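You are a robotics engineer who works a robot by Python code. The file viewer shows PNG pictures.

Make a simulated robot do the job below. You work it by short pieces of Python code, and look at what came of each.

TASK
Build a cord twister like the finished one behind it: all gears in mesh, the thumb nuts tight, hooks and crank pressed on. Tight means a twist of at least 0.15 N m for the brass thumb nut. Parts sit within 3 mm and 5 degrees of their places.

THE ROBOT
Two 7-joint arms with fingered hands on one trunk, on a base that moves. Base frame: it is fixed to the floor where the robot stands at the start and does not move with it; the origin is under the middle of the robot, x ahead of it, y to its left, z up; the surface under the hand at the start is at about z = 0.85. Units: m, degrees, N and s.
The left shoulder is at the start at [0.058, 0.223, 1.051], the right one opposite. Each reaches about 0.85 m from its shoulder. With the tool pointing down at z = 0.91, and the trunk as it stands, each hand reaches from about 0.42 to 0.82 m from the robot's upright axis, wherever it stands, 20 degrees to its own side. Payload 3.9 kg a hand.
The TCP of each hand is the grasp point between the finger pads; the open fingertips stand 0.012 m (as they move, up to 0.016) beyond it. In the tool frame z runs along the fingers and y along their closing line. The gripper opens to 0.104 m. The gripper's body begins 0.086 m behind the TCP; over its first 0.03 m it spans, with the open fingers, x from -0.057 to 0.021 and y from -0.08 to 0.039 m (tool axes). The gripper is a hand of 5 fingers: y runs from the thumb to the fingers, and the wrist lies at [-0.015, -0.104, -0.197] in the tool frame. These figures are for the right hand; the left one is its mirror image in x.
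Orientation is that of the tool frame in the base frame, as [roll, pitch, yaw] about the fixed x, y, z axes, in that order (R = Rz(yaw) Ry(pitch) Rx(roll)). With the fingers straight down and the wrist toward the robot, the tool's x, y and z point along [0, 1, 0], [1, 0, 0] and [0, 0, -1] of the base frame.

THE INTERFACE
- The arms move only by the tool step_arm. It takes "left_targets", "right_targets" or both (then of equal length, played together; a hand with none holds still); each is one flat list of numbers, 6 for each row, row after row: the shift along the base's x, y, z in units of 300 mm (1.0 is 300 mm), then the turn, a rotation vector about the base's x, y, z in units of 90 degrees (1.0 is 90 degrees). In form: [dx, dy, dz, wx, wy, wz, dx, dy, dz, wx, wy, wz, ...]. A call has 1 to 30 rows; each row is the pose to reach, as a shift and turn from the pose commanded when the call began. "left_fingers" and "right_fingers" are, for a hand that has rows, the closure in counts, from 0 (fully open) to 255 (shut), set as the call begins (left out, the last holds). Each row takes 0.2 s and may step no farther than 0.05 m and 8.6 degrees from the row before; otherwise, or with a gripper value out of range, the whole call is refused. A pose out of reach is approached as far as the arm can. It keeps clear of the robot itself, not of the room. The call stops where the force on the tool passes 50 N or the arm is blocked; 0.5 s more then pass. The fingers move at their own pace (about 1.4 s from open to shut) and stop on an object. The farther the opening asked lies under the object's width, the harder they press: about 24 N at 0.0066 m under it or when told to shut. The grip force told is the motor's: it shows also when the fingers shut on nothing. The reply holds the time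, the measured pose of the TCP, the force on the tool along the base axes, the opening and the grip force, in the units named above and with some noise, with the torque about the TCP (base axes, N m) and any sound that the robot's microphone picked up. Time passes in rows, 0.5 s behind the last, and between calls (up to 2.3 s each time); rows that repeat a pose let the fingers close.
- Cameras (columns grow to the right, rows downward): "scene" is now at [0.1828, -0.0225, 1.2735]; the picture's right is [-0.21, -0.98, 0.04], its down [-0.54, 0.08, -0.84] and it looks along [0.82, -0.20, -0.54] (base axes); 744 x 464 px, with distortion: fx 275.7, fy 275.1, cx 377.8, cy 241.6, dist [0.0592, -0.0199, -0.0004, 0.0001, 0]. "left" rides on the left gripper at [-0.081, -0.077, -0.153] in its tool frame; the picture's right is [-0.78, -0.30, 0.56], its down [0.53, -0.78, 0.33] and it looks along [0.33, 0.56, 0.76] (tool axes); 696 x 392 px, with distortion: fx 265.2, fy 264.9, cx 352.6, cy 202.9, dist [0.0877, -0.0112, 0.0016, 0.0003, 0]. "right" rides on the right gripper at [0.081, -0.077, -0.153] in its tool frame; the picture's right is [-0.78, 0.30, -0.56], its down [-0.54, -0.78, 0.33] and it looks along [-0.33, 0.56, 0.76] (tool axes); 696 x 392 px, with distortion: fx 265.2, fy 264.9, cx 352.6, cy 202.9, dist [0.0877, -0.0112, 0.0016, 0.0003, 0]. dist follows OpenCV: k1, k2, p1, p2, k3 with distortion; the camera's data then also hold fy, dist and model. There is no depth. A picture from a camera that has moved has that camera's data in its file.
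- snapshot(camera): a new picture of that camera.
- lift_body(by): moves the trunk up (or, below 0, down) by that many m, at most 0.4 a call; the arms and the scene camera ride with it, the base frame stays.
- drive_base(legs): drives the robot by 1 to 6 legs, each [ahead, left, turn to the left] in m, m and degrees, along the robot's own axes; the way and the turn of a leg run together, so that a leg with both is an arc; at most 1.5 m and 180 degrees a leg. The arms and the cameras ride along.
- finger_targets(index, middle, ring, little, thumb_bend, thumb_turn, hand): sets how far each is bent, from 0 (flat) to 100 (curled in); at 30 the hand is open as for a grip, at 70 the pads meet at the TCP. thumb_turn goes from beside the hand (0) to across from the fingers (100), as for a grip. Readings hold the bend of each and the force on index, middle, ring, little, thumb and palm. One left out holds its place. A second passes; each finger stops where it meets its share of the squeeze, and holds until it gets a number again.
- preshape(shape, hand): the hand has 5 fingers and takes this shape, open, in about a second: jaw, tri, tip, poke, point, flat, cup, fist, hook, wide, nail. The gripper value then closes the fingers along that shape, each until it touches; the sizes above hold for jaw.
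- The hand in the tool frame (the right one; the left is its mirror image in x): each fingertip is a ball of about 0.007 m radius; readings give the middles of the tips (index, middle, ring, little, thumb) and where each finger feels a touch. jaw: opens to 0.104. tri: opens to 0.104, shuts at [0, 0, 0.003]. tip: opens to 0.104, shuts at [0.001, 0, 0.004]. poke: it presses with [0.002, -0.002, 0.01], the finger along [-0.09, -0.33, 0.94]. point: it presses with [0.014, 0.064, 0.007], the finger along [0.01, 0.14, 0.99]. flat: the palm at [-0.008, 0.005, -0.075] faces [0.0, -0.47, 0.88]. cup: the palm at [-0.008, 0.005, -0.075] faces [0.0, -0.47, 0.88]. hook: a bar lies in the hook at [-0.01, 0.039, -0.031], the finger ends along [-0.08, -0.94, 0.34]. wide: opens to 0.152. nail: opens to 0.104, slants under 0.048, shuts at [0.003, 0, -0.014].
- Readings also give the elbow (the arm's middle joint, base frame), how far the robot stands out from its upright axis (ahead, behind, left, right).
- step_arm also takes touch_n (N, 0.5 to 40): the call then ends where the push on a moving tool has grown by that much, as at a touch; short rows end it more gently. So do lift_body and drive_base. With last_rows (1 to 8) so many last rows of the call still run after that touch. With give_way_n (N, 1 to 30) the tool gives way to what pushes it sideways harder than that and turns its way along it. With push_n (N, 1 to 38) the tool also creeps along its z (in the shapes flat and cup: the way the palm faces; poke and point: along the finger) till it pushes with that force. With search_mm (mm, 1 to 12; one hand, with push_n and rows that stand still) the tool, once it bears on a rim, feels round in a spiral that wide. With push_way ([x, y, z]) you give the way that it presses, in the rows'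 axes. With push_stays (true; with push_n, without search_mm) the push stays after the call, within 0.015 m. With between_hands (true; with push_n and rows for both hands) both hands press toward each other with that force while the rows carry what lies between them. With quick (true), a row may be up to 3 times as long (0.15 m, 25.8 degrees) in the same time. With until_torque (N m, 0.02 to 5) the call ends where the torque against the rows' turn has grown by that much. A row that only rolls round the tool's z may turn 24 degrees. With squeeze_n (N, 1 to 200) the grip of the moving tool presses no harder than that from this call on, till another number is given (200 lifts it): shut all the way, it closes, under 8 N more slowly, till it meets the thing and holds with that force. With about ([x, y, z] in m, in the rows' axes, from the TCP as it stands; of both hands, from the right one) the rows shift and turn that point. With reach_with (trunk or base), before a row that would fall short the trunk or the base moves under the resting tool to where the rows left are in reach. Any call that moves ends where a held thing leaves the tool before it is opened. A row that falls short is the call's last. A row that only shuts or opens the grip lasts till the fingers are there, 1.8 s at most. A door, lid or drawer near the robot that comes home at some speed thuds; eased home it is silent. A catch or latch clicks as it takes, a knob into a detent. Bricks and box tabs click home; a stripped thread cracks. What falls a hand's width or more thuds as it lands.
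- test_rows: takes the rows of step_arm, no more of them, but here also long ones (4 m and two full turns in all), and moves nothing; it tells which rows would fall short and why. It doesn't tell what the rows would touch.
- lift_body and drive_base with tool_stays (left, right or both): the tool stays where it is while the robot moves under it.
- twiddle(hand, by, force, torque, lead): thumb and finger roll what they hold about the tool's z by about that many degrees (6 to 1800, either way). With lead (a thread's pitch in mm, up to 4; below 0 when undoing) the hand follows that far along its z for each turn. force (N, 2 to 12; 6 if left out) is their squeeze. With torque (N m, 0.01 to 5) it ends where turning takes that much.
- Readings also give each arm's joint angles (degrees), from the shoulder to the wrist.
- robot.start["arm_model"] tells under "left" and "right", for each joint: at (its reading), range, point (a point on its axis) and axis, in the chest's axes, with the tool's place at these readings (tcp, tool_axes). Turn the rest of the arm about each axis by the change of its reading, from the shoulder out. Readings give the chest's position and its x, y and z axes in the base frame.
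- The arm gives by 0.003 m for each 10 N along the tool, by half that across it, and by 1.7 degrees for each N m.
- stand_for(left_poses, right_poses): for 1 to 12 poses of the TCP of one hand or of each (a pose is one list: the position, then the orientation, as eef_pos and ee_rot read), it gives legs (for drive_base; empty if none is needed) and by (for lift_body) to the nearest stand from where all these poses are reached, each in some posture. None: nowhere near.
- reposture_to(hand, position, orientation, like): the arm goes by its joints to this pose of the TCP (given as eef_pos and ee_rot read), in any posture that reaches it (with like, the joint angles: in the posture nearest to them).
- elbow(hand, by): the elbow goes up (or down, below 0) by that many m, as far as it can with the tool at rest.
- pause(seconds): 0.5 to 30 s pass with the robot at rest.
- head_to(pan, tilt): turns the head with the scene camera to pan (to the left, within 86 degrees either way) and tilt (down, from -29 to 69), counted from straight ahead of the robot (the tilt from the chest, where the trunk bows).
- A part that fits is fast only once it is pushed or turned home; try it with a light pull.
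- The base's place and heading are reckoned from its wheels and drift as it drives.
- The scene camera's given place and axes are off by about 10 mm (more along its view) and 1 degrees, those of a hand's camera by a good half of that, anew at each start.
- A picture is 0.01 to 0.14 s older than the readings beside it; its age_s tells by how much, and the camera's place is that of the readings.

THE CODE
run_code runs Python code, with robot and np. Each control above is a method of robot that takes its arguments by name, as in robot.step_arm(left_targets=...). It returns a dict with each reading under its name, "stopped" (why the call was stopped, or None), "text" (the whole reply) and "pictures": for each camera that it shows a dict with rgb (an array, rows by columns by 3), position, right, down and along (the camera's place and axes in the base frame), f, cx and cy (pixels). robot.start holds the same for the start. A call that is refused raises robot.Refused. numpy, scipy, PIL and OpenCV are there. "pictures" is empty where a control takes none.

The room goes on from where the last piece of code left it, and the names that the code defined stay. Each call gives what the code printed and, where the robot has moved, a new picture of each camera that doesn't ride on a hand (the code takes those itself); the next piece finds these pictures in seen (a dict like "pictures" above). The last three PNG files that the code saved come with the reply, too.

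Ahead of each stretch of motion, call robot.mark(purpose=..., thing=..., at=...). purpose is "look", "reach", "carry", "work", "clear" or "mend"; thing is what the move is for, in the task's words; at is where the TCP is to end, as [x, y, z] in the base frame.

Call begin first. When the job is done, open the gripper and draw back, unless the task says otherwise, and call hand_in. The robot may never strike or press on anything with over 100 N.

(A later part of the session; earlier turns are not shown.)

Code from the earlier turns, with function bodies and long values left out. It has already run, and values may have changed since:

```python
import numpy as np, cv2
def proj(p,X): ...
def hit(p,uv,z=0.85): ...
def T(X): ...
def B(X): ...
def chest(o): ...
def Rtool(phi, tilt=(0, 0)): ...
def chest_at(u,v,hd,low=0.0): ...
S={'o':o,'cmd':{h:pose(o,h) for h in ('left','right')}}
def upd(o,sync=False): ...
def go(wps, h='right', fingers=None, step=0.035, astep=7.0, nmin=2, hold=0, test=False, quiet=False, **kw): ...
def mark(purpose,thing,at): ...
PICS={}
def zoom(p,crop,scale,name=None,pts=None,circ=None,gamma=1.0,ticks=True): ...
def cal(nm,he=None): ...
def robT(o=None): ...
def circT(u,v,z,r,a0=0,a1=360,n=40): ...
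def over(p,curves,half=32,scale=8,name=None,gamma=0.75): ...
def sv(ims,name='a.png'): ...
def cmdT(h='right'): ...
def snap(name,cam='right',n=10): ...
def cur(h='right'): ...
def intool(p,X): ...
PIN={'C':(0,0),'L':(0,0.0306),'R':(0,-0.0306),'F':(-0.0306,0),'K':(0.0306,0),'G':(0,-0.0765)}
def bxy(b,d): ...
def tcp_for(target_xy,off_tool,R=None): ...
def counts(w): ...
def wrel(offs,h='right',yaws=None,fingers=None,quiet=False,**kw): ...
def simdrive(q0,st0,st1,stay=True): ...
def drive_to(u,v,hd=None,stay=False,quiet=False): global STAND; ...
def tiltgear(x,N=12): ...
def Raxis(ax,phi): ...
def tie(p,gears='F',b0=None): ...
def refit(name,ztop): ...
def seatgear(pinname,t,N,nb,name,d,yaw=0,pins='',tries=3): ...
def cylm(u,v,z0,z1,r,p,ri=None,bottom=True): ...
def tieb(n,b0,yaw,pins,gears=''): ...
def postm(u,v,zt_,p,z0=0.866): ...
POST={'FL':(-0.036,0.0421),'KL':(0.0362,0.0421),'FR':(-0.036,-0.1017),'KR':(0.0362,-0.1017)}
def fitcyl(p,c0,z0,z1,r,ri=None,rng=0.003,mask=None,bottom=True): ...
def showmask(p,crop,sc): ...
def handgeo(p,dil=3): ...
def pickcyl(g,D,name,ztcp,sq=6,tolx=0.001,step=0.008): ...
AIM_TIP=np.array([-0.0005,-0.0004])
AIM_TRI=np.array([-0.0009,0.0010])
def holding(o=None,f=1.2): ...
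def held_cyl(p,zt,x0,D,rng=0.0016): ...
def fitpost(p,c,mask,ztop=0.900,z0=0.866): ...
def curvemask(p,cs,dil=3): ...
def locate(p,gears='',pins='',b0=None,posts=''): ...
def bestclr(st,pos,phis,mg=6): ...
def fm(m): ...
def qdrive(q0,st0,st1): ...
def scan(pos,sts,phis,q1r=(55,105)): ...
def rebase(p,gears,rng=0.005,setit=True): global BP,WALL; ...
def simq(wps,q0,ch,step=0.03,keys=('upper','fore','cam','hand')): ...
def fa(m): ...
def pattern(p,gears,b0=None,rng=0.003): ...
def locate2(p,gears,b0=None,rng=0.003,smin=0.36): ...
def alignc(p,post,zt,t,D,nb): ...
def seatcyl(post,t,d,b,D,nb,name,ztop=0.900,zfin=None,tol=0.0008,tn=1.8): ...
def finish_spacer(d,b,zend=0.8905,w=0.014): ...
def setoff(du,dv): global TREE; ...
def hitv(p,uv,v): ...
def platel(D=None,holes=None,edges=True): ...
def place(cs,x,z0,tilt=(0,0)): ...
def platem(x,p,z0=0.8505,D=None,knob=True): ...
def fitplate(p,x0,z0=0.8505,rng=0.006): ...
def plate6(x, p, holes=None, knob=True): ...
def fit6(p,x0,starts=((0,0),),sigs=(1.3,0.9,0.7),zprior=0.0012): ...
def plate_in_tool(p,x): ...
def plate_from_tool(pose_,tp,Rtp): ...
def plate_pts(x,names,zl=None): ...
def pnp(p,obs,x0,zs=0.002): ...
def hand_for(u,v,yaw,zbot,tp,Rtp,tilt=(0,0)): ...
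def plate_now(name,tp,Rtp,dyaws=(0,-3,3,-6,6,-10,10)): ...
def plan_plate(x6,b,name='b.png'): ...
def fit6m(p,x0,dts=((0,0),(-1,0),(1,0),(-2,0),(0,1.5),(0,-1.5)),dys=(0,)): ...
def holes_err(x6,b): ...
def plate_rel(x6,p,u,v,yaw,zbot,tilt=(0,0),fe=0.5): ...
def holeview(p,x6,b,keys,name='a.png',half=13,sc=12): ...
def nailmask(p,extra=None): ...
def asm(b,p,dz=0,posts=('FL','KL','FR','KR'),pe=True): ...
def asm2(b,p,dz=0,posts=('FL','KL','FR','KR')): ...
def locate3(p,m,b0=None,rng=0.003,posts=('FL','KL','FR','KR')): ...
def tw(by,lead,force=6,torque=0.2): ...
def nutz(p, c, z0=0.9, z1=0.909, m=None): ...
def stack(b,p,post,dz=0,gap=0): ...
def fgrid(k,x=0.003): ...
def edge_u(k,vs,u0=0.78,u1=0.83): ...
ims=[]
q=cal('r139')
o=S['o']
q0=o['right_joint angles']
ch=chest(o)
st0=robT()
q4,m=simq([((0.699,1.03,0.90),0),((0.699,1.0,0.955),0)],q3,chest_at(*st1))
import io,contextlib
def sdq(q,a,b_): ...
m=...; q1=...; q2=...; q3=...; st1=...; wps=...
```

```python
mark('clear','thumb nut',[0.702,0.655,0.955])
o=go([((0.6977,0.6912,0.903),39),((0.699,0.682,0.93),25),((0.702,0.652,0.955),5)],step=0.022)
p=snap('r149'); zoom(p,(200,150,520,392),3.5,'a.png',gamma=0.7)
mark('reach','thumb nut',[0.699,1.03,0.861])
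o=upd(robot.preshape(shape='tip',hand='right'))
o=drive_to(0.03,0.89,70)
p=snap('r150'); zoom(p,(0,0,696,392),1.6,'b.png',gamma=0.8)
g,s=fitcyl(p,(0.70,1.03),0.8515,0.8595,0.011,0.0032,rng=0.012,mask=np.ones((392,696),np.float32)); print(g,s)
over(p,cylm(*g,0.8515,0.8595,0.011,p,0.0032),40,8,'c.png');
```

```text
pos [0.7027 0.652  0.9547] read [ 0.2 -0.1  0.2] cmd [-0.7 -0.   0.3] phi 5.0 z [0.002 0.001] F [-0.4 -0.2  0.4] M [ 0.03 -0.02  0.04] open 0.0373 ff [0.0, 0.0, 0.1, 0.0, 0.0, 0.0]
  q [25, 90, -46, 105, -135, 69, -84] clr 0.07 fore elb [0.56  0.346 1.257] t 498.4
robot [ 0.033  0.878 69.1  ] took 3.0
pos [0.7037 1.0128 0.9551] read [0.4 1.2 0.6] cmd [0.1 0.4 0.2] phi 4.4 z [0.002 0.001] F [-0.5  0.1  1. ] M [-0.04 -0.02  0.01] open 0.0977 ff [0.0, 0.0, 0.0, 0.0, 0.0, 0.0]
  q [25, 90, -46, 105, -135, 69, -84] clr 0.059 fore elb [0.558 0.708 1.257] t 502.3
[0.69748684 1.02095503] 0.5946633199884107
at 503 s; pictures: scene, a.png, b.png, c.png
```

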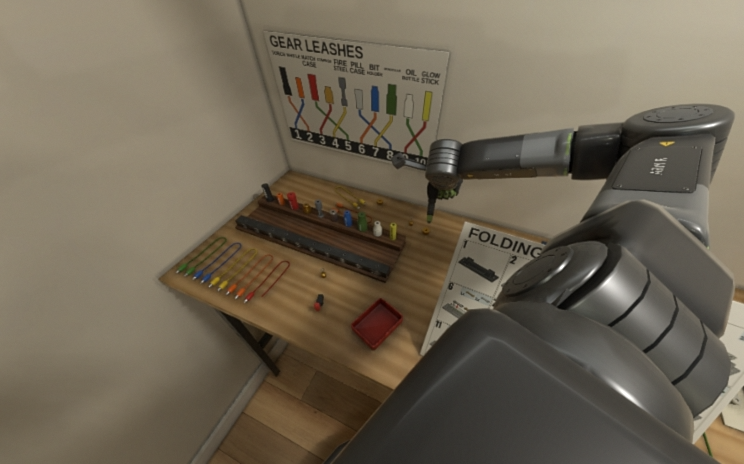

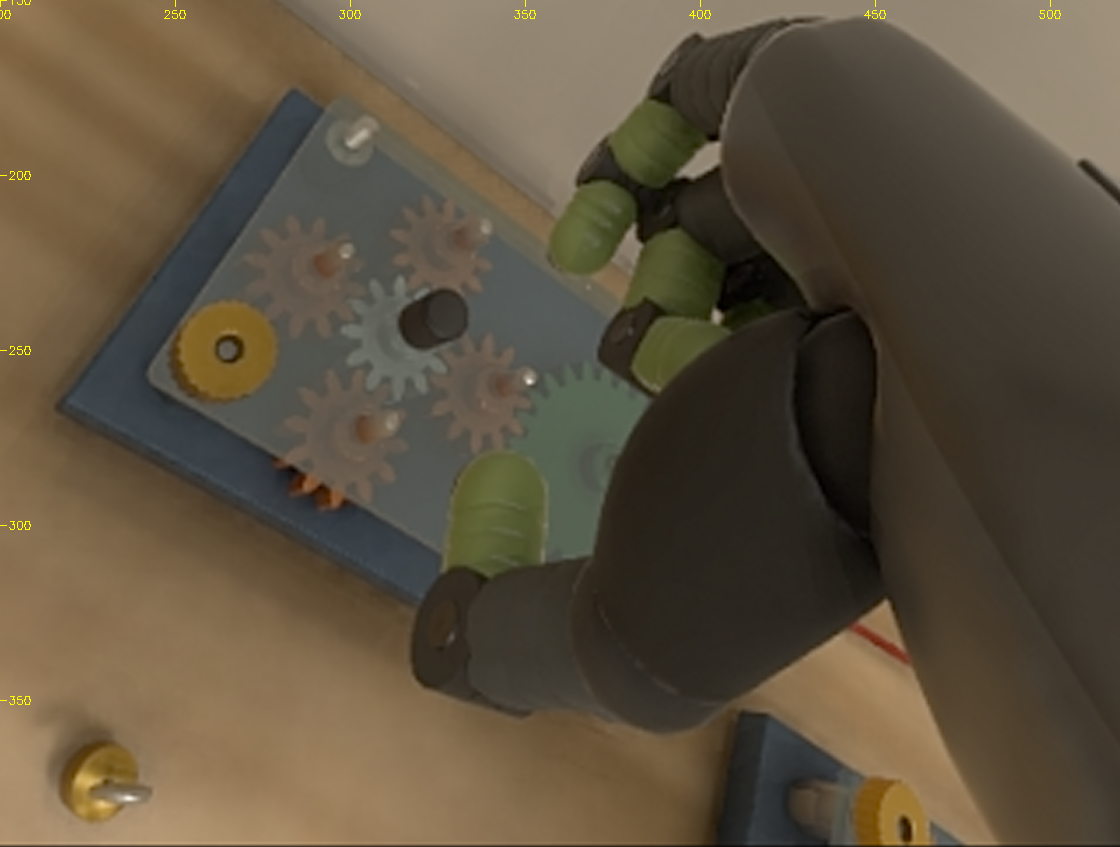

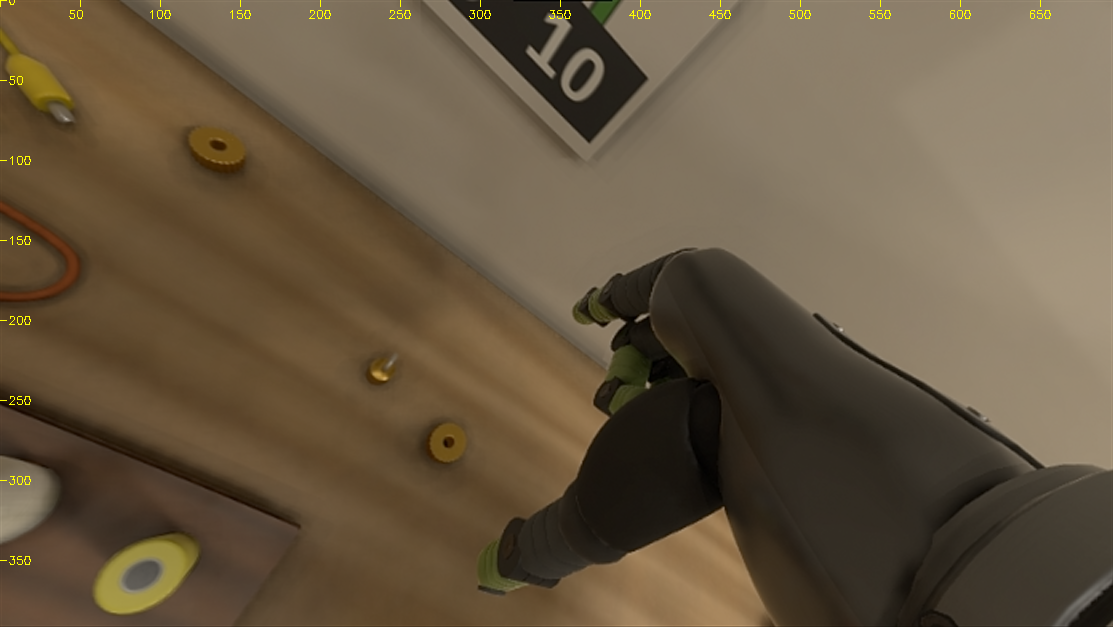

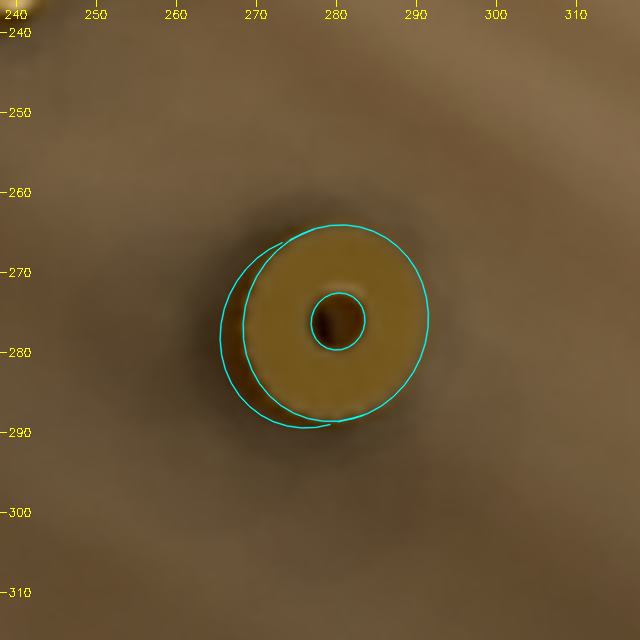

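```python
print(AIM_TIP,AIM_TRI)
for k in ['r6','r3','r9','r20','r24','r26']: print(k,PICS[k]['o']['right_opening'],PICS[k]['o']['right_fingertips'][0],PICS[k]['o']['right_fingertips'][4])
NUT=dict(z0=0.8515,z1=0.8595,r=0.011,ri=0.0032)
p=cal('r150'); 
for nm,uv,z in [('N4',(136,91),0.8595),('H3',(237.5,230),0.866)]: print(nm,T(hit(p,np.array([uv]),z)))
AIM=AIM_TIP
xy=tcp_for(g,AIM,Rtool(5))
q3,m=simq([((*xy,0.89),5),((*xy,0.861),5)],S['o']['right_joint angles'],chest(S['o'])); print(fa(m))
o=go([((*xy,0.915),5),((*xy,0.882),5)],fingers=counts(0.032),step=0.018,squeeze_n=6)
p=snap('r151'); g,s=fitcyl(p,g,**NUT); print(g,s,intool(p,(*g,0.857)),o['right_fingertips'][0],o['right_fingertips'][4])
over(p,cylm(*g,NUT['z0'],NUT['z1'],0.011,p,0.0032),50,7,'c.png');
```

```text
[-0.0005 -0.0004] [-0.0009  0.001 ]
r6 0.0453 [0.0002, 0.0306, 0.004] [-0.0005, -0.03, 0.0039]
r3 0.0351 [-0.0001, 0.0243, 0.0038] [-0.0002, -0.0244, 0.0032]
r9 0.026 [-0.0005, 0.0201, 0.0036] [-0.0009, -0.0217, 0.0027]
r20 0.0217 [-0.0005, 0.0174, 0.004] [0.0001, -0.0192, 0.0021]
r24 0.0163 [0.0015, 0.0155, 0.004] [-0.0005, -0.0185, 0.0023]
r26 0.0045 [0.0009, 0.0082, 0.0039] [-0.0005, -0.0088, 0.0032]
N4 [[0.76838029 1.20803976 0.8595    ]]
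H3 [[0.710274   1.07673506 0.866     ]]
0.030f e0.000 j5:18 q6:64 dq3 up33 fo30 ha52 ca53 fi37 wa165
pos [0.6983 1.0209 0.8812] read [ 0.4  0.1 -0.5] cmd [-0.5  0.6  0.8] phi 4.9 z [-0.002 -0.001] F [-0.9  0.3  0.4] M [-0.03 -0.01  0.02] open 0.0325 ff [0.0, 0.0, 0.1, 0.0, 0.0, 0.0]
  q [21, 82, -48, 99, -144, 65, -81] clr 0.034 fore elb [0.559 0.726 1.21 ] t 506.7
[0.69813862 1.02172197] 0.42848904692695583 [ 0.00085239 -0.00007477  0.02420193] [-0.0003, 0.0222, 0.0032] [0.0002, -0.0232, 0.0027]
at 507 s; pictures: scene, c.png
```

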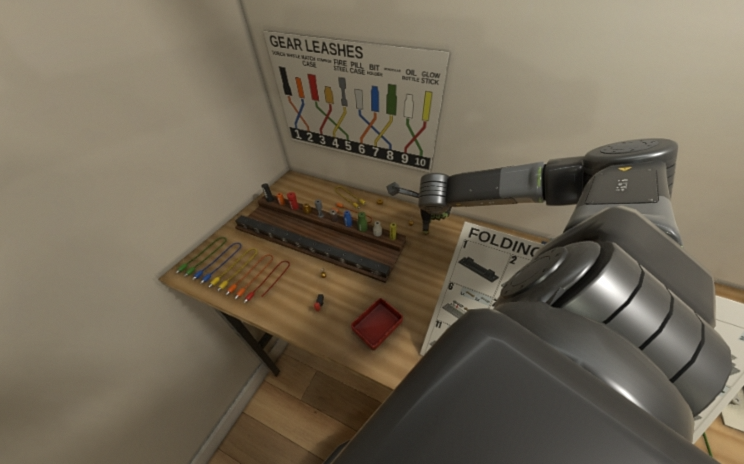

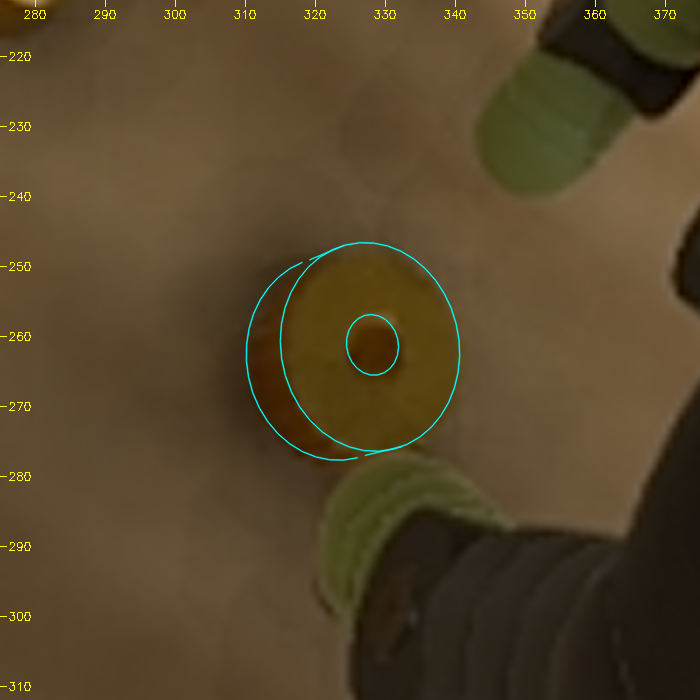

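```python
AIM=np.array([-0.0002,-0.0005])
g=np.array([0.6977,1.0214])
g,ok,p,zt=pickcyl(g,NUT,('r151','r152','r153'),0.8612,sq=6); print(ok,zt)
```

```text
pos [0.6991 1.0212 0.8633] read [0.9 1.5 0. ] cmd [-1.3  1.1 -1.3] phi 4.8 z [ 0.002 -0.   ] F [ 0.2 -0.5  2.2] M [ 0.02 -0.04 -0.01] open 0.0313 ff [2.3, 0.1, 0.0, 0.0, 0.0, 0.0]
  q [21, 80, -49, 97, -146, 64, -80] clr 0.031 fore elb [0.558 0.73  1.199] t 508.1
[0.69854668 1.02081897] 0.44 [-0.00028875 -0.00054684  0.00607039]
pos [0.698  1.0214 0.8628] read [ 0.6  1.4 -0.6] cmd [-0.3  0.8 -0.8] phi 4.9 z [-0.001 -0.   ] F [-1.   1.   1.7] M [-0.06 -0.   -0.02] open 0.0188 ff [5.3, 0.0, 0.0, 0.0, 5.8, 0.1]
  q [21, 80, -49, 97, -146, 64, -80] clr 0.03 fore elb [0.557 0.73  1.199] t 509.6
[0.0007, 0.0139, 0.0038] [0.0004, -0.0168, 0.0033] [[0.0009, 0.0109, 0.0044], None, None, None, [0.003, -0.0143, 0.0052]]
top below tcp 0.0037 [-0.00025523  0.00029779  0.00329257] 0.33
True 0.003691070969592092
at 510 s; pictures: scene, a.png
```

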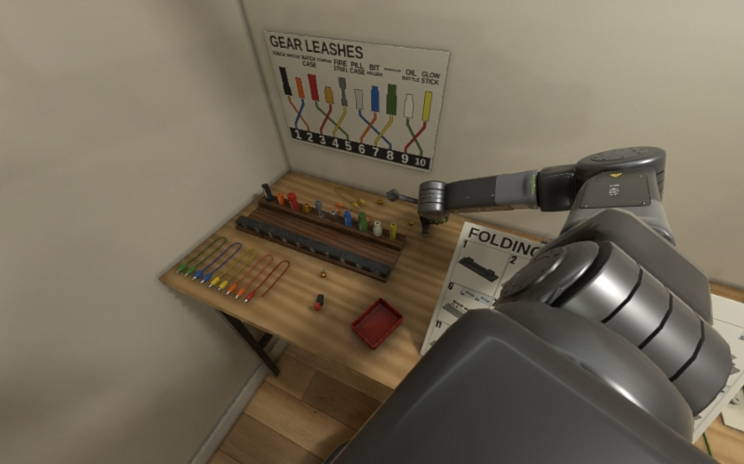

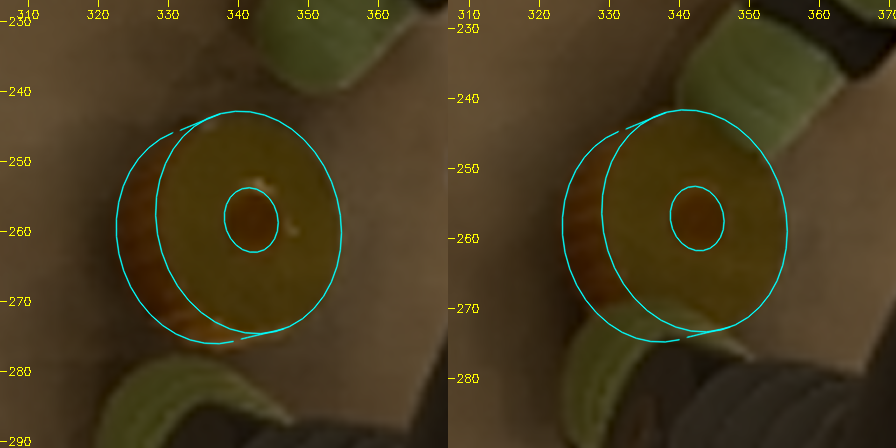

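```python
zt=0.002
mark('carry','thumb nut',[0.6985,0.549,0.905])
c0=cmdT()
o=go([(c0+[0,0,0.016],None)],step=0.008,quiet=True)
if holding(): o=go([(c0+[0.001,0,0.045],None),((0.70,1.015,0.955),-5)],step=0.025)
print(o['right_fingertips'][0],o['right_fingertips'][4],o.get('right_touch'))
p=snap('r154'); t,s,cv=held_cyl(p,zt,(0.0005,-0.001),NUT); print(t,s)
sv([over(p,cv,35,8),zoom(p,(305,222,375,292),8,gamma=0.7)])
```

```text
pos [0.7006 1.0144 0.9548] read [ 0.7  0.4 -0.3] cmd [-0.6  0.6  0.2] phi -5.2 z [-0.002  0.003] F [ 0.5 -0.2 -0.2] M [ 0.03 -0.02 -0.04] open 0.0202 ff [2.2, 0.0, 0.1, 0.0, 2.1, 0.0]
  q [26, 86, -44, 104, -136, 79, -78] clr 0.055 fore elb [0.561 0.719 1.237] t 512.2
[0.0003, 0.0148, 0.0041] [0.0004, -0.0168, 0.0033] [[0.0003, 0.0104, 0.0033], None, None, None, [0.0029, -0.0109, 0.0023]]
[ 0.00015852 -0.00000544  0.0019973 ] 0.522586063389163
at 512 s; pictures: scene, a.png
```

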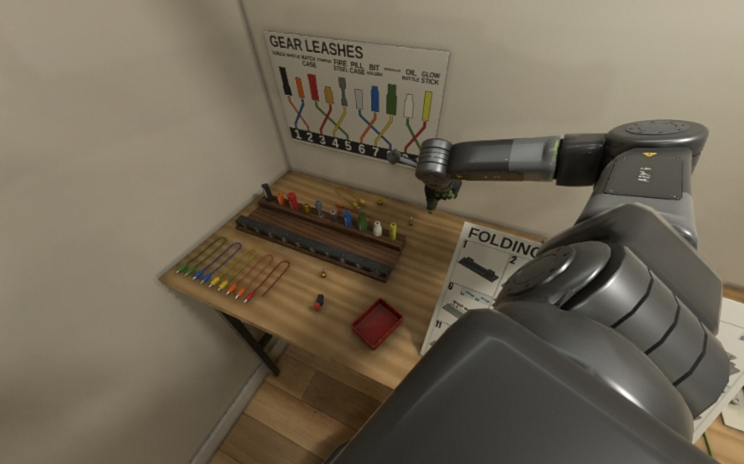

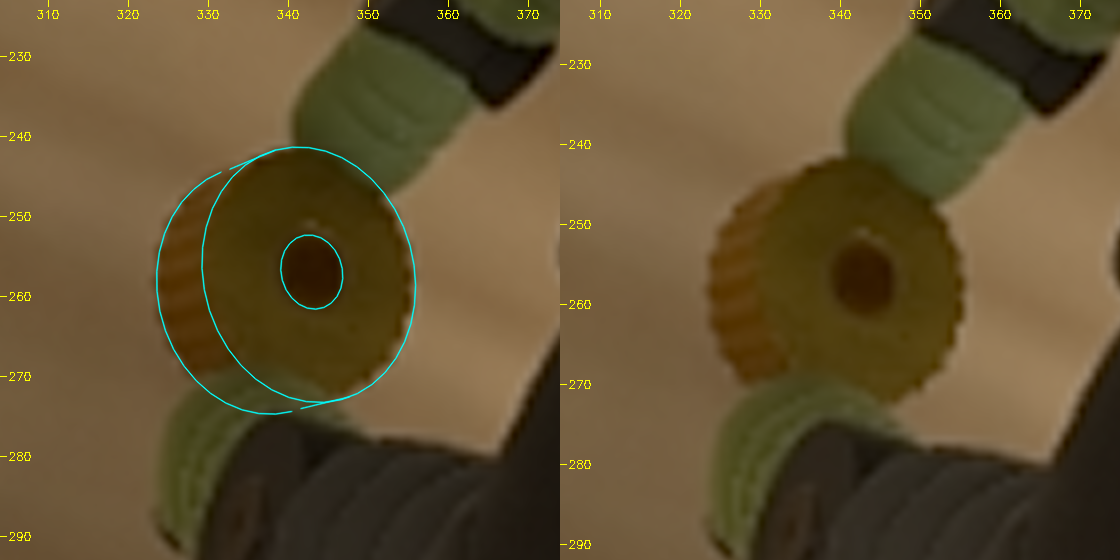

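```python
q=S['o']['right_joint angles']; st0=robT(); st1=(0.028,0.412,69.5)
q2,w,tc=sdq(q,st0,st1); print(w,tc)
q6,m=simq([((0.6985,0.549,0.93),-15),((0.6985,0.549,0.902),-15),((0.6985,0.549,0.902),25)],q2,chest_at(*st1)); print(q6.round(),fa(m))
o=drive_to(*st1)
p=snap('r155'); zoom(p,(100,60,560,392),2.5,'a.png',gamma=0.75)
b,cs,msg=locate2(p,['F','L','C','R','K'],rng=0.008,smin=0.25); print(b,msg)
zoom(p,(150,100,450,350),3.5,'b.png',circ=[proj(p,B(c_)) for c_ in cs+asm2(b,p,b[3])],gamma=0.7);
```

```text
worst (0.051, 'fore')  tcp [0.696 0.551 0.952] phi -5 
[  18.   92.  -50.  102. -140.   45.  -95.] 0.047h e0.000 j5:23 q6:45 dq4 up171 fo56 ha47 ca94 fi36 wa148
robot [ 0.03   0.409 69.9  ] took 3.3
pos [0.6981 0.5522 0.9556] read [ 0.8 -0.  -1. ] cmd [ 0.3 -0.  -0.3] phi -4.7 z [-0.001  0.003] F [ 0.4 -0.2 -0.1] M [ 0.01 -0.02  0.04] open 0.0202 ff [2.3, 0.0, 0.1, 0.0, 2.0, 0.0]
  q [26, 86, -44, 104, -136, 79, -79] clr 0.068 fore elb [0.56  0.256 1.238] t 515.5
[0.729241   0.64995643 1.65457111 0.0008129 ]  F0.39 L0.33 C0.36 R0.31 K0.33 res 0.07
at 516 s; pictures: scene, a.png, b.png
```

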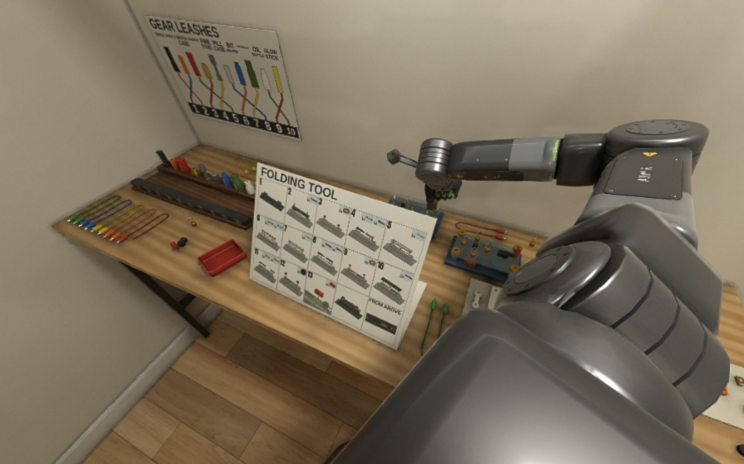

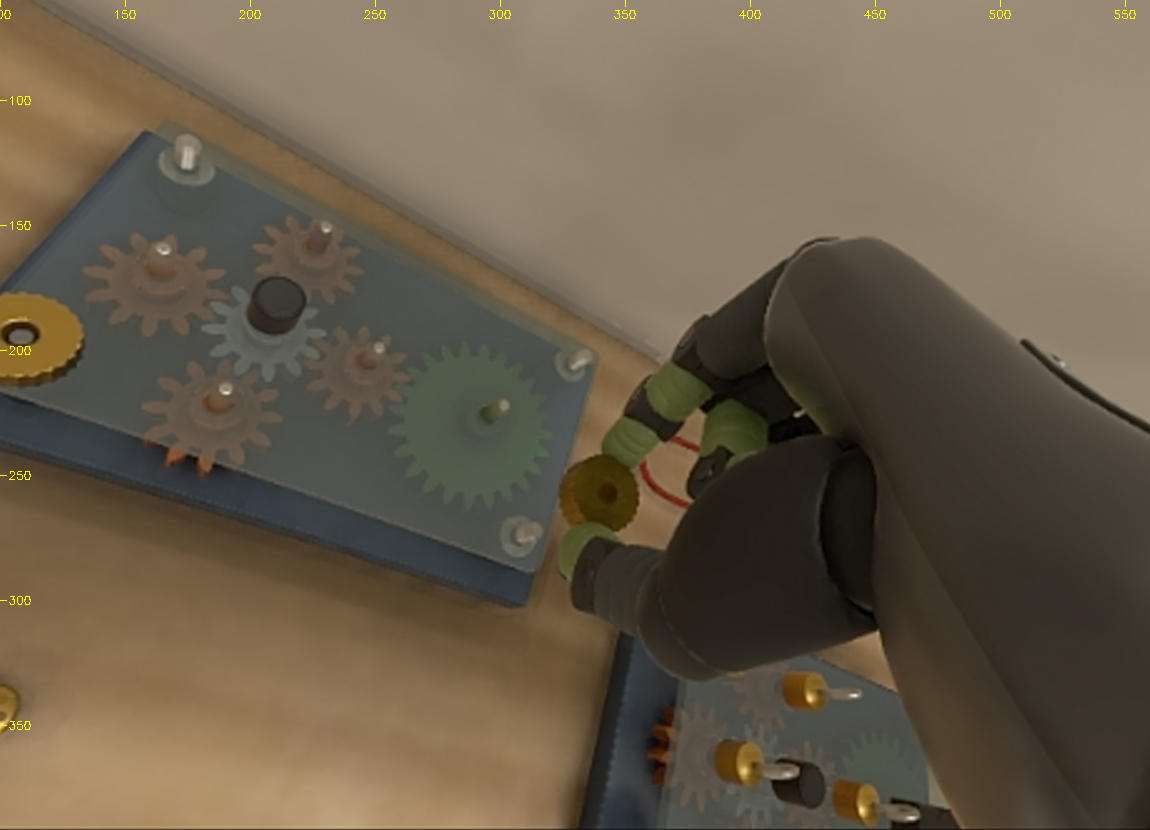

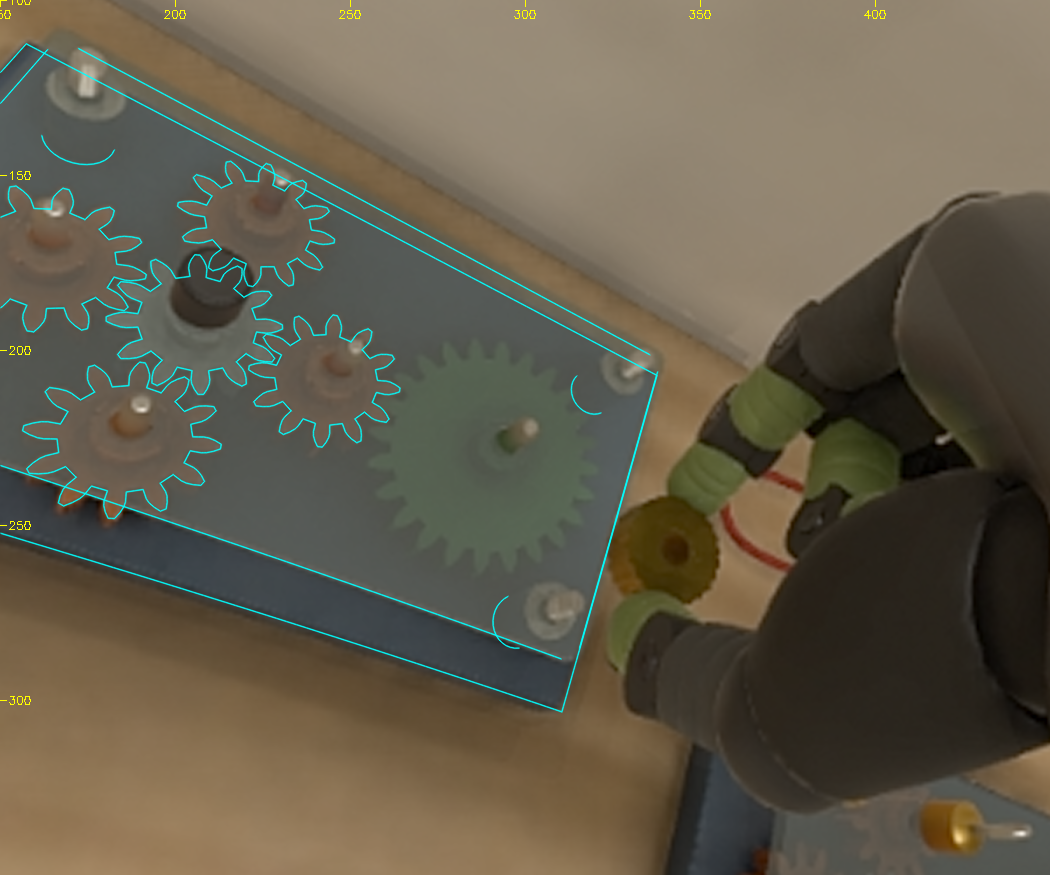

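```python
BP=b[:3].copy()
locate2.__defaults__=(None,0.003,0.24)
NUT=dict(z0=0.8510,z1=0.8595,r=0.011,ri=0.0032)
c=bxy(BP,POST['FR']); xy=tcp_for(c,t,Rtool(-15)); mark('carry','thumb nut',[*xy,0.908])
o=go([((*xy,0.935),-13),((*xy,0.9155),-15)],step=0.016)
p=snap('r156'); d,t,b,cs=alignc(p,'FR',zt,t,NUT,['G','R','F','C'])
zoom(p,(220,150,390,320),5.5,'b.png',circ=[proj(p,B(c_)) for c_ in cs],gamma=0.7); zoom(p,(300,225,370,295),9,'a.png',gamma=0.7);
```

```text
pos [0.6965 0.5471 0.9151] read [ 0.1  2.3 -1.1] cmd [-0.3  0.   0.4] phi -14.9 z [0.003 0.   ] F [-0.5  0.6 -0.5] M [-0.02  0.01 -0.02] open 0.0202 ff [2.1, 0.0, 0.0, 0.0, 2.0, 0.1]
  q [25, 80, -45, 100, -139, 84, -70] clr 0.041 fing elb [0.56  0.272 1.206] t 516.8
base [ 0.7303  0.6507  1.6706 -0.0003]  G0.24 R0.32 F0.40 C0.41 res 0.03 | held [0.0003 0.0002 0.002 ] 0.46 bottom z (base frame) 0.9048 MOVE [0.49 0.68]
at 517 s; pictures: scene, b.png, a.png
```

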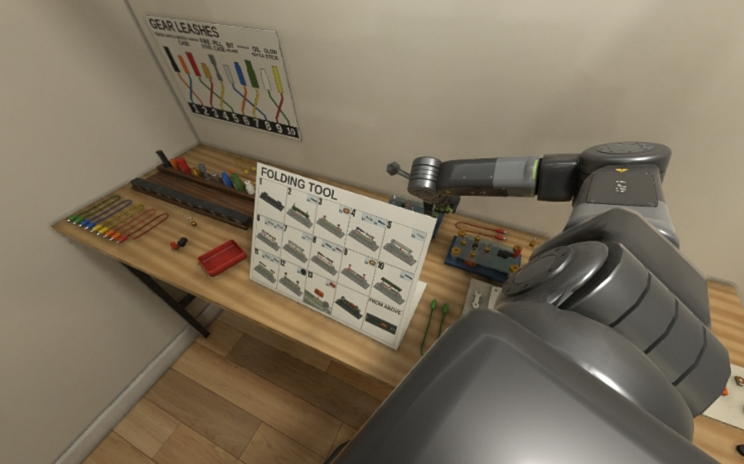

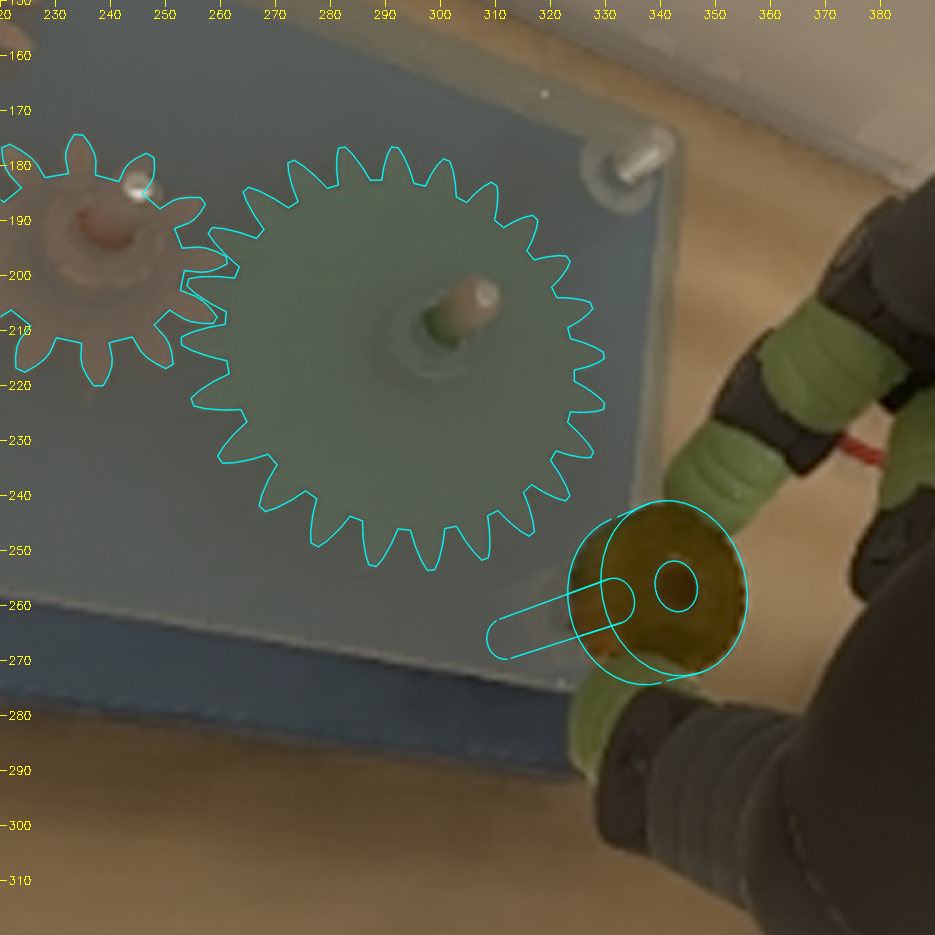

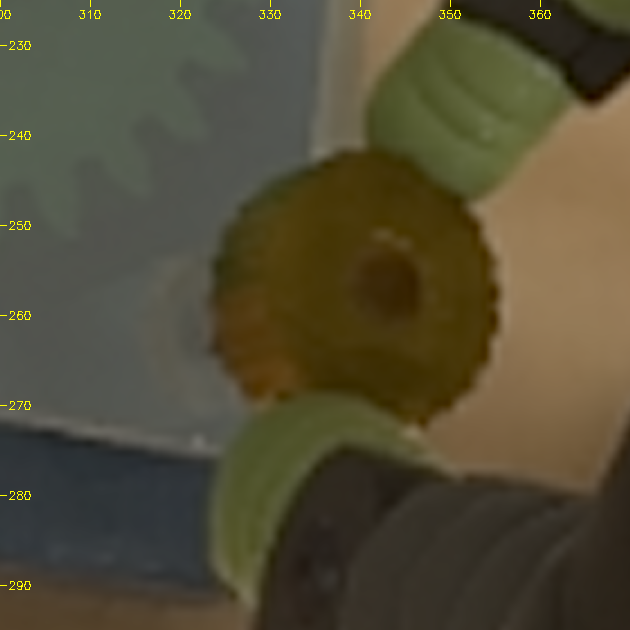

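```python
def lower2(d,tot,first=0.002,**kw):
    dz=list(np.arange(first,tot,0.0012))+[tot]
    return wrel([(d[0],d[1],-z) for z in dz],**kw)
o=lower2(d*0.9,0.009,touch_n=1.6); print(o.get('right_touch'))
p=snap('r157'); d,t,b,cs=alignc(p,'FR',zt,t,NUT,['G','R','F','C'])
sv([zoom(p,(300,225,370,295),9,circ=[proj(p,B(c_)) for c_ in cs],gamma=0.7),zoom(p,(300,225,370,295),9,gamma=0.7)])
```

```text
pos [0.6973 0.5485 0.9081] read [ 0.3  0.7 -0.9] cmd [ 0.1  0.2 -0.3] phi -14.8 z [0.004 0.002] F [-0.1 -0.7  0.6] M [ 0.   -0.05 -0.01] open 0.0203 ff [2.5, 0.0, 0.1, 0.0, 2.3, 0.1]
  q [25, 79, -45, 99, -140, 83, -70] clr 0.038 fing elb [0.56  0.274 1.2  ] t 519.6
  STOPPED: stopped in row 7 (right hand): the force on the tool changed by as much as was asked; the commanded pose now l
[[-0.0018, 0.0098, 0.0044], None, None, None, [0.0011, -0.0114, 0.0026]]
base [0.7301 0.6507 1.665  0.0005]  G0.24 R0.33 F0.41 C0.42 res 0.03 | held [-0.0012  0.0004  0.002 ] 0.42 bottom z (base frame) 0.8971 MOVE [-0.36  0.81]
at 520 s; pictures: scene, a.png
```

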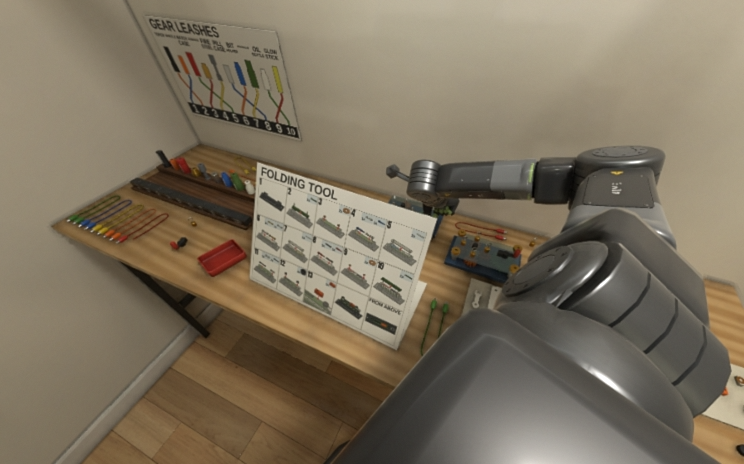

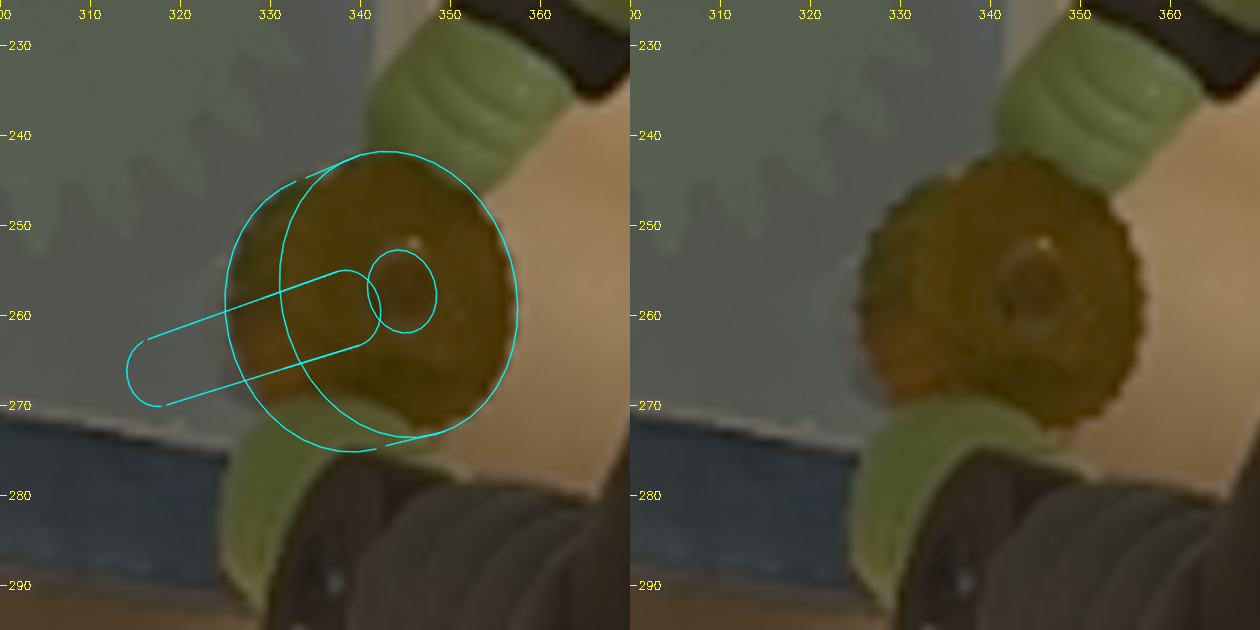

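```python
mark('work','thumb nut',cur()-[0,0,0.004])
o=tw(1500,1.0,torque=0.22)
p=snap('r158'); d,t2,b,cs=alignc(p,'FR',zt,t,NUT,['G','R','F','C'])
sv([zoom(p,(300,225,370,295),9,circ=[proj(p,B(c_)) for c_ in cs],gamma=0.7),zoom(p,(300,225,370,295),9,gamma=0.7)])
```

```text
pos [0.6964 0.5484 0.9043] read [ 0.   0.5 -1.3] cmd [ 0.   0.2 -0.4] phi -14.8 z [0.004 0.001] F [0.2 0.3 0.2] M [0.02 0.01 0.01] open 0.0287 ff [0.5, 0.0, 0.1, 0.0, 0.0, 0.0]
  q [25, 79, -45, 99, -140, 83, -69] clr 0.036 fing elb [0.56  0.275 1.199] t 578.9
{'stopped': None, 'fingers rolled': 1274.0, 'strokes': 30}
 [0.0015, 0.0193, 0.004] [0.0003, -0.0217, 0.0026]
base [0.7299 0.6501 1.6592 0.0002]  G0.23 R0.33 F0.41 C0.42 res 0.02 | held [-0.0011  0.0012  0.002 ] 0.59 bottom z (base frame) 0.8936 MOVE [-0.49  0.29]
at 579 s; pictures: scene, a.png
```

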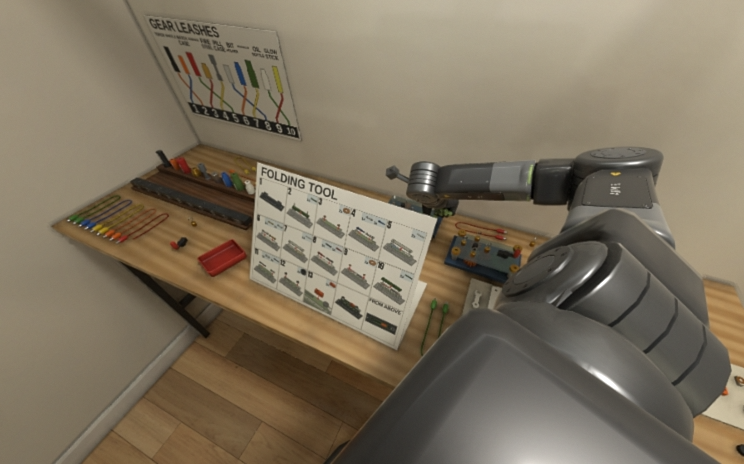

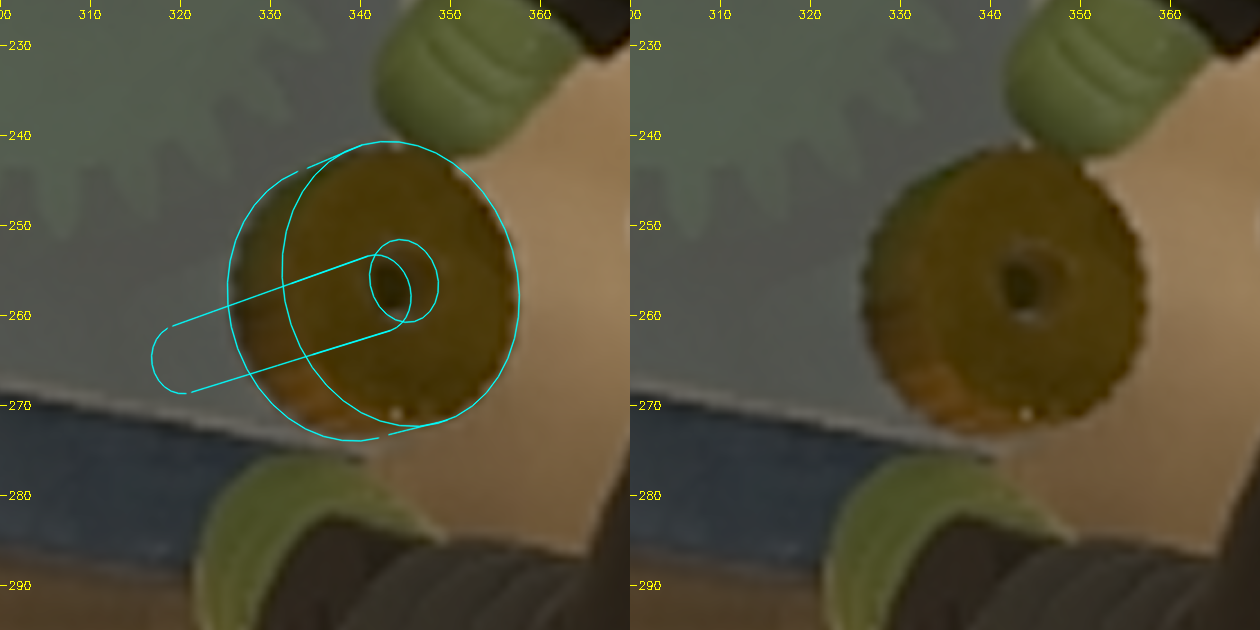

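```python
mark('work','thumb nut',cur()-[0,0,0.001])
o=tw(720,0.8,torque=0.22)
p=snap('r159'); d,t2,b,cs=alignc(p,'FR',zt,t2,NUT,['G','R','F','C'])
sv([zoom(p,(300,225,370,295),9,circ=[proj(p,B(c_)) for c_ in cs],gamma=0.7),zoom(p,(300,225,370,295),9,gamma=0.7)])
```

```text
pos [0.6957 0.5442 0.9031] read [ 0.4  0.2 -1.4] cmd [ 0.1  0.1 -0.5] phi -155.5 z [ 0.002 -0.018] F [-1.1 -0.8 -0.3] M [-0.04 -0.06  0.  ] open 0.003 ff [0.0, 0.0, 0.0, 0.0, 0.0, 0.0]
  q [60, 51, -53, 23, -101, 115, 14] clr -0.021 wall elb [0.539 0.439 1.167] t 598.5
  STOPPED: the arm was blocked (hand on something outside); the commanded pose is now the measured one
{'stopped': 'the arm was blocked (hand on something outside); the commanded pose is now the measured one', 'fingers rolled': 317.0, 'strokes': 6}
t: 598.5
left_eef_pos: [0.5786, 0.7282, 1.2945]
left_ee_rot: [179.8, 0.0, 120.3]
left_wrist_force: [0.1, 0.0, 1.3]
left_moment: [0.02, -0.05, -0.01]
left_opening: 0.1036
left_grasp_force: 0.2
left_shape: jaw
left_bend: [30.0, 30.0, 30.0, 30.0, 30.0, 97.0]
left_finger forces: [0.0, 0.0, 0.0, 0.0, 0.1 [0.0021, 0.0042, 0.0026] [0.002, -0.0032, 0.0016]
base [0.7292 0.65   1.6546 0.    ]  G0.17 R0.16 F0.14 C0.09 NOFIT | held [ 0.0043 -0.      0.0021] 0.18 bottom z (base frame) 0.8926 MOVE [-1.3   7.01]
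at 598 s; hardest press of base, trunk or arm so far: 41 N; pictures: scene, a.png
```

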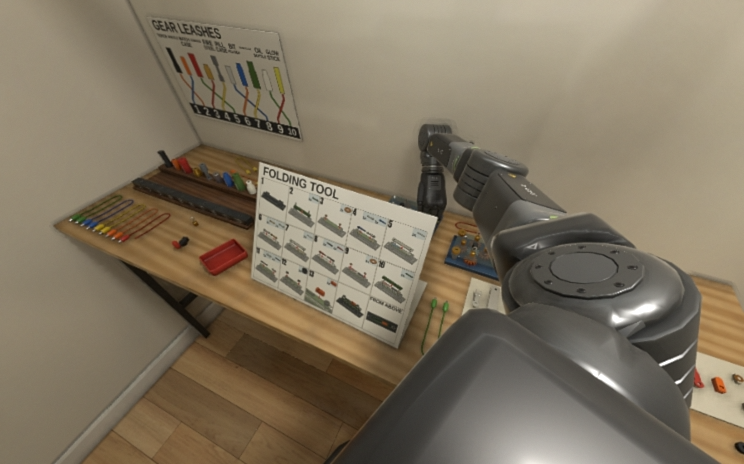

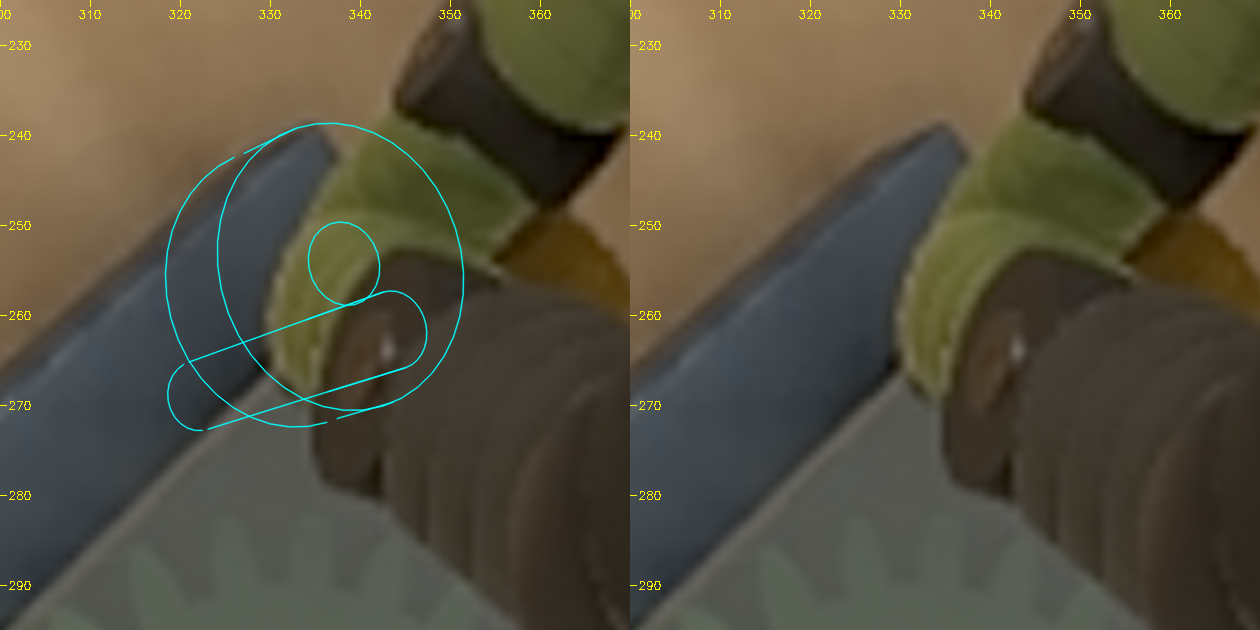

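```python
print(S['o']['text'])
p=cal('r159'); zoom(p,(0,0,696,392),1.8,'a.png',gamma=0.8)
zoom(p,(200,150,480,392),4,'b.png',circ=[proj(p,B(c_)) for c_ in asm2(BP,p)+[circT(*bxy(BP,POST['FR']),0.901,0.011,n=40),circT(*bxy(BP,PIN['G']),0.878,0.033,n=40)]],gamma=0.7)
s_=snap('s159','scene'); zoom(s_,(350,90,600,290),4.5,'c.png',gamma=0.8);
```

```text
t: 598.5
left_eef_pos: [0.5786, 0.7282, 1.2945]
left_ee_rot: [179.8, 0.0, 120.3]
left_wrist_force: [0.1, 0.0, 1.3]
left_moment: [0.02, -0.05, -0.01]
left_opening: 0.1036
left_grasp_force: 0.2
left_shape: jaw
left_bend: [30.0, 30.0, 30.0, 30.0, 30.0, 97.0]
left_finger forces: [0.0, 0.0, 0.0, 0.0, 0.1, 0.1]
left_fingertips: [[-0.0056, 0.058, 0.0031], [0.0104, 0.0588, 0.004], [0.0278, 0.0594, -0.0005], [0.043, 0.0565, -0.0189], [-0.0007, -0.0588, 0.002]]
left_joint angles: [88.1, 40.0, -41.3, 103.6, 64.2, -114.8, 45.2]
left_elbow: [0.3027, 0.8027, 1.2705]
right_eef_pos: [0.8833, -0.0243, 0.9017]
right_ee_rot: [179.6, -1.1, -105.1]
right_wrist_force: [-1.3, 0.1, -0.3]
right_moment: [-0.07, -0.02, 0.0]
right_opening: 0.003
right_grasp_force: 9.0
right_shape: tip
right_bend: [71.0, 100.0, 100.0, 100.0, 72.0, 100.0]
right_finger forces: [0.0, 0.0, 0.0, 0.0, 0.0, 0.0]
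right_fingertips: [[0.0021, 0.0042, 0.0026], [-0.0075, -0.0018, -0.058], [-0.0255, -0.0041, -0.066], [-0.0377, -0.0057, -0.0716], [0.002, -0.0032, 0.0016]]
right_joint angles: [60.2, 51.3, -53.0, 23.3, -101.0, 115.0, 14.5]
right_elbow: [0.6958, -0.0068, 1.1673]
the right wrist leant on something, up to 46 N
trunk travel left (down, up): [-0.377, 0.014]
robot x, y, heading: [0.284, 0.2961, 30.3]
stands out: [0.545, 0.314, 0.505, 0.7]
chest position: [0.2584, 0.2832, 1.2632]
chest axes: [[0.8646, 0.5024, -0.0006], [-0.5024, 0.8646, -0.001], [0.0, 0.0012, 1.0]]
head pan, tilt: [-45.0, 48.0]
hardest press of base, trunk or arm so far: 41 N
stops so far: 1
stopped: the arm was blocked (hand on something outside); the commanded pose is now the measured one
fingers rolled: 317.0
strokes: 6
at 598 s; hardest press of base, trunk or arm so far: 41 N; pictures: a.png, b.png, c.png
```

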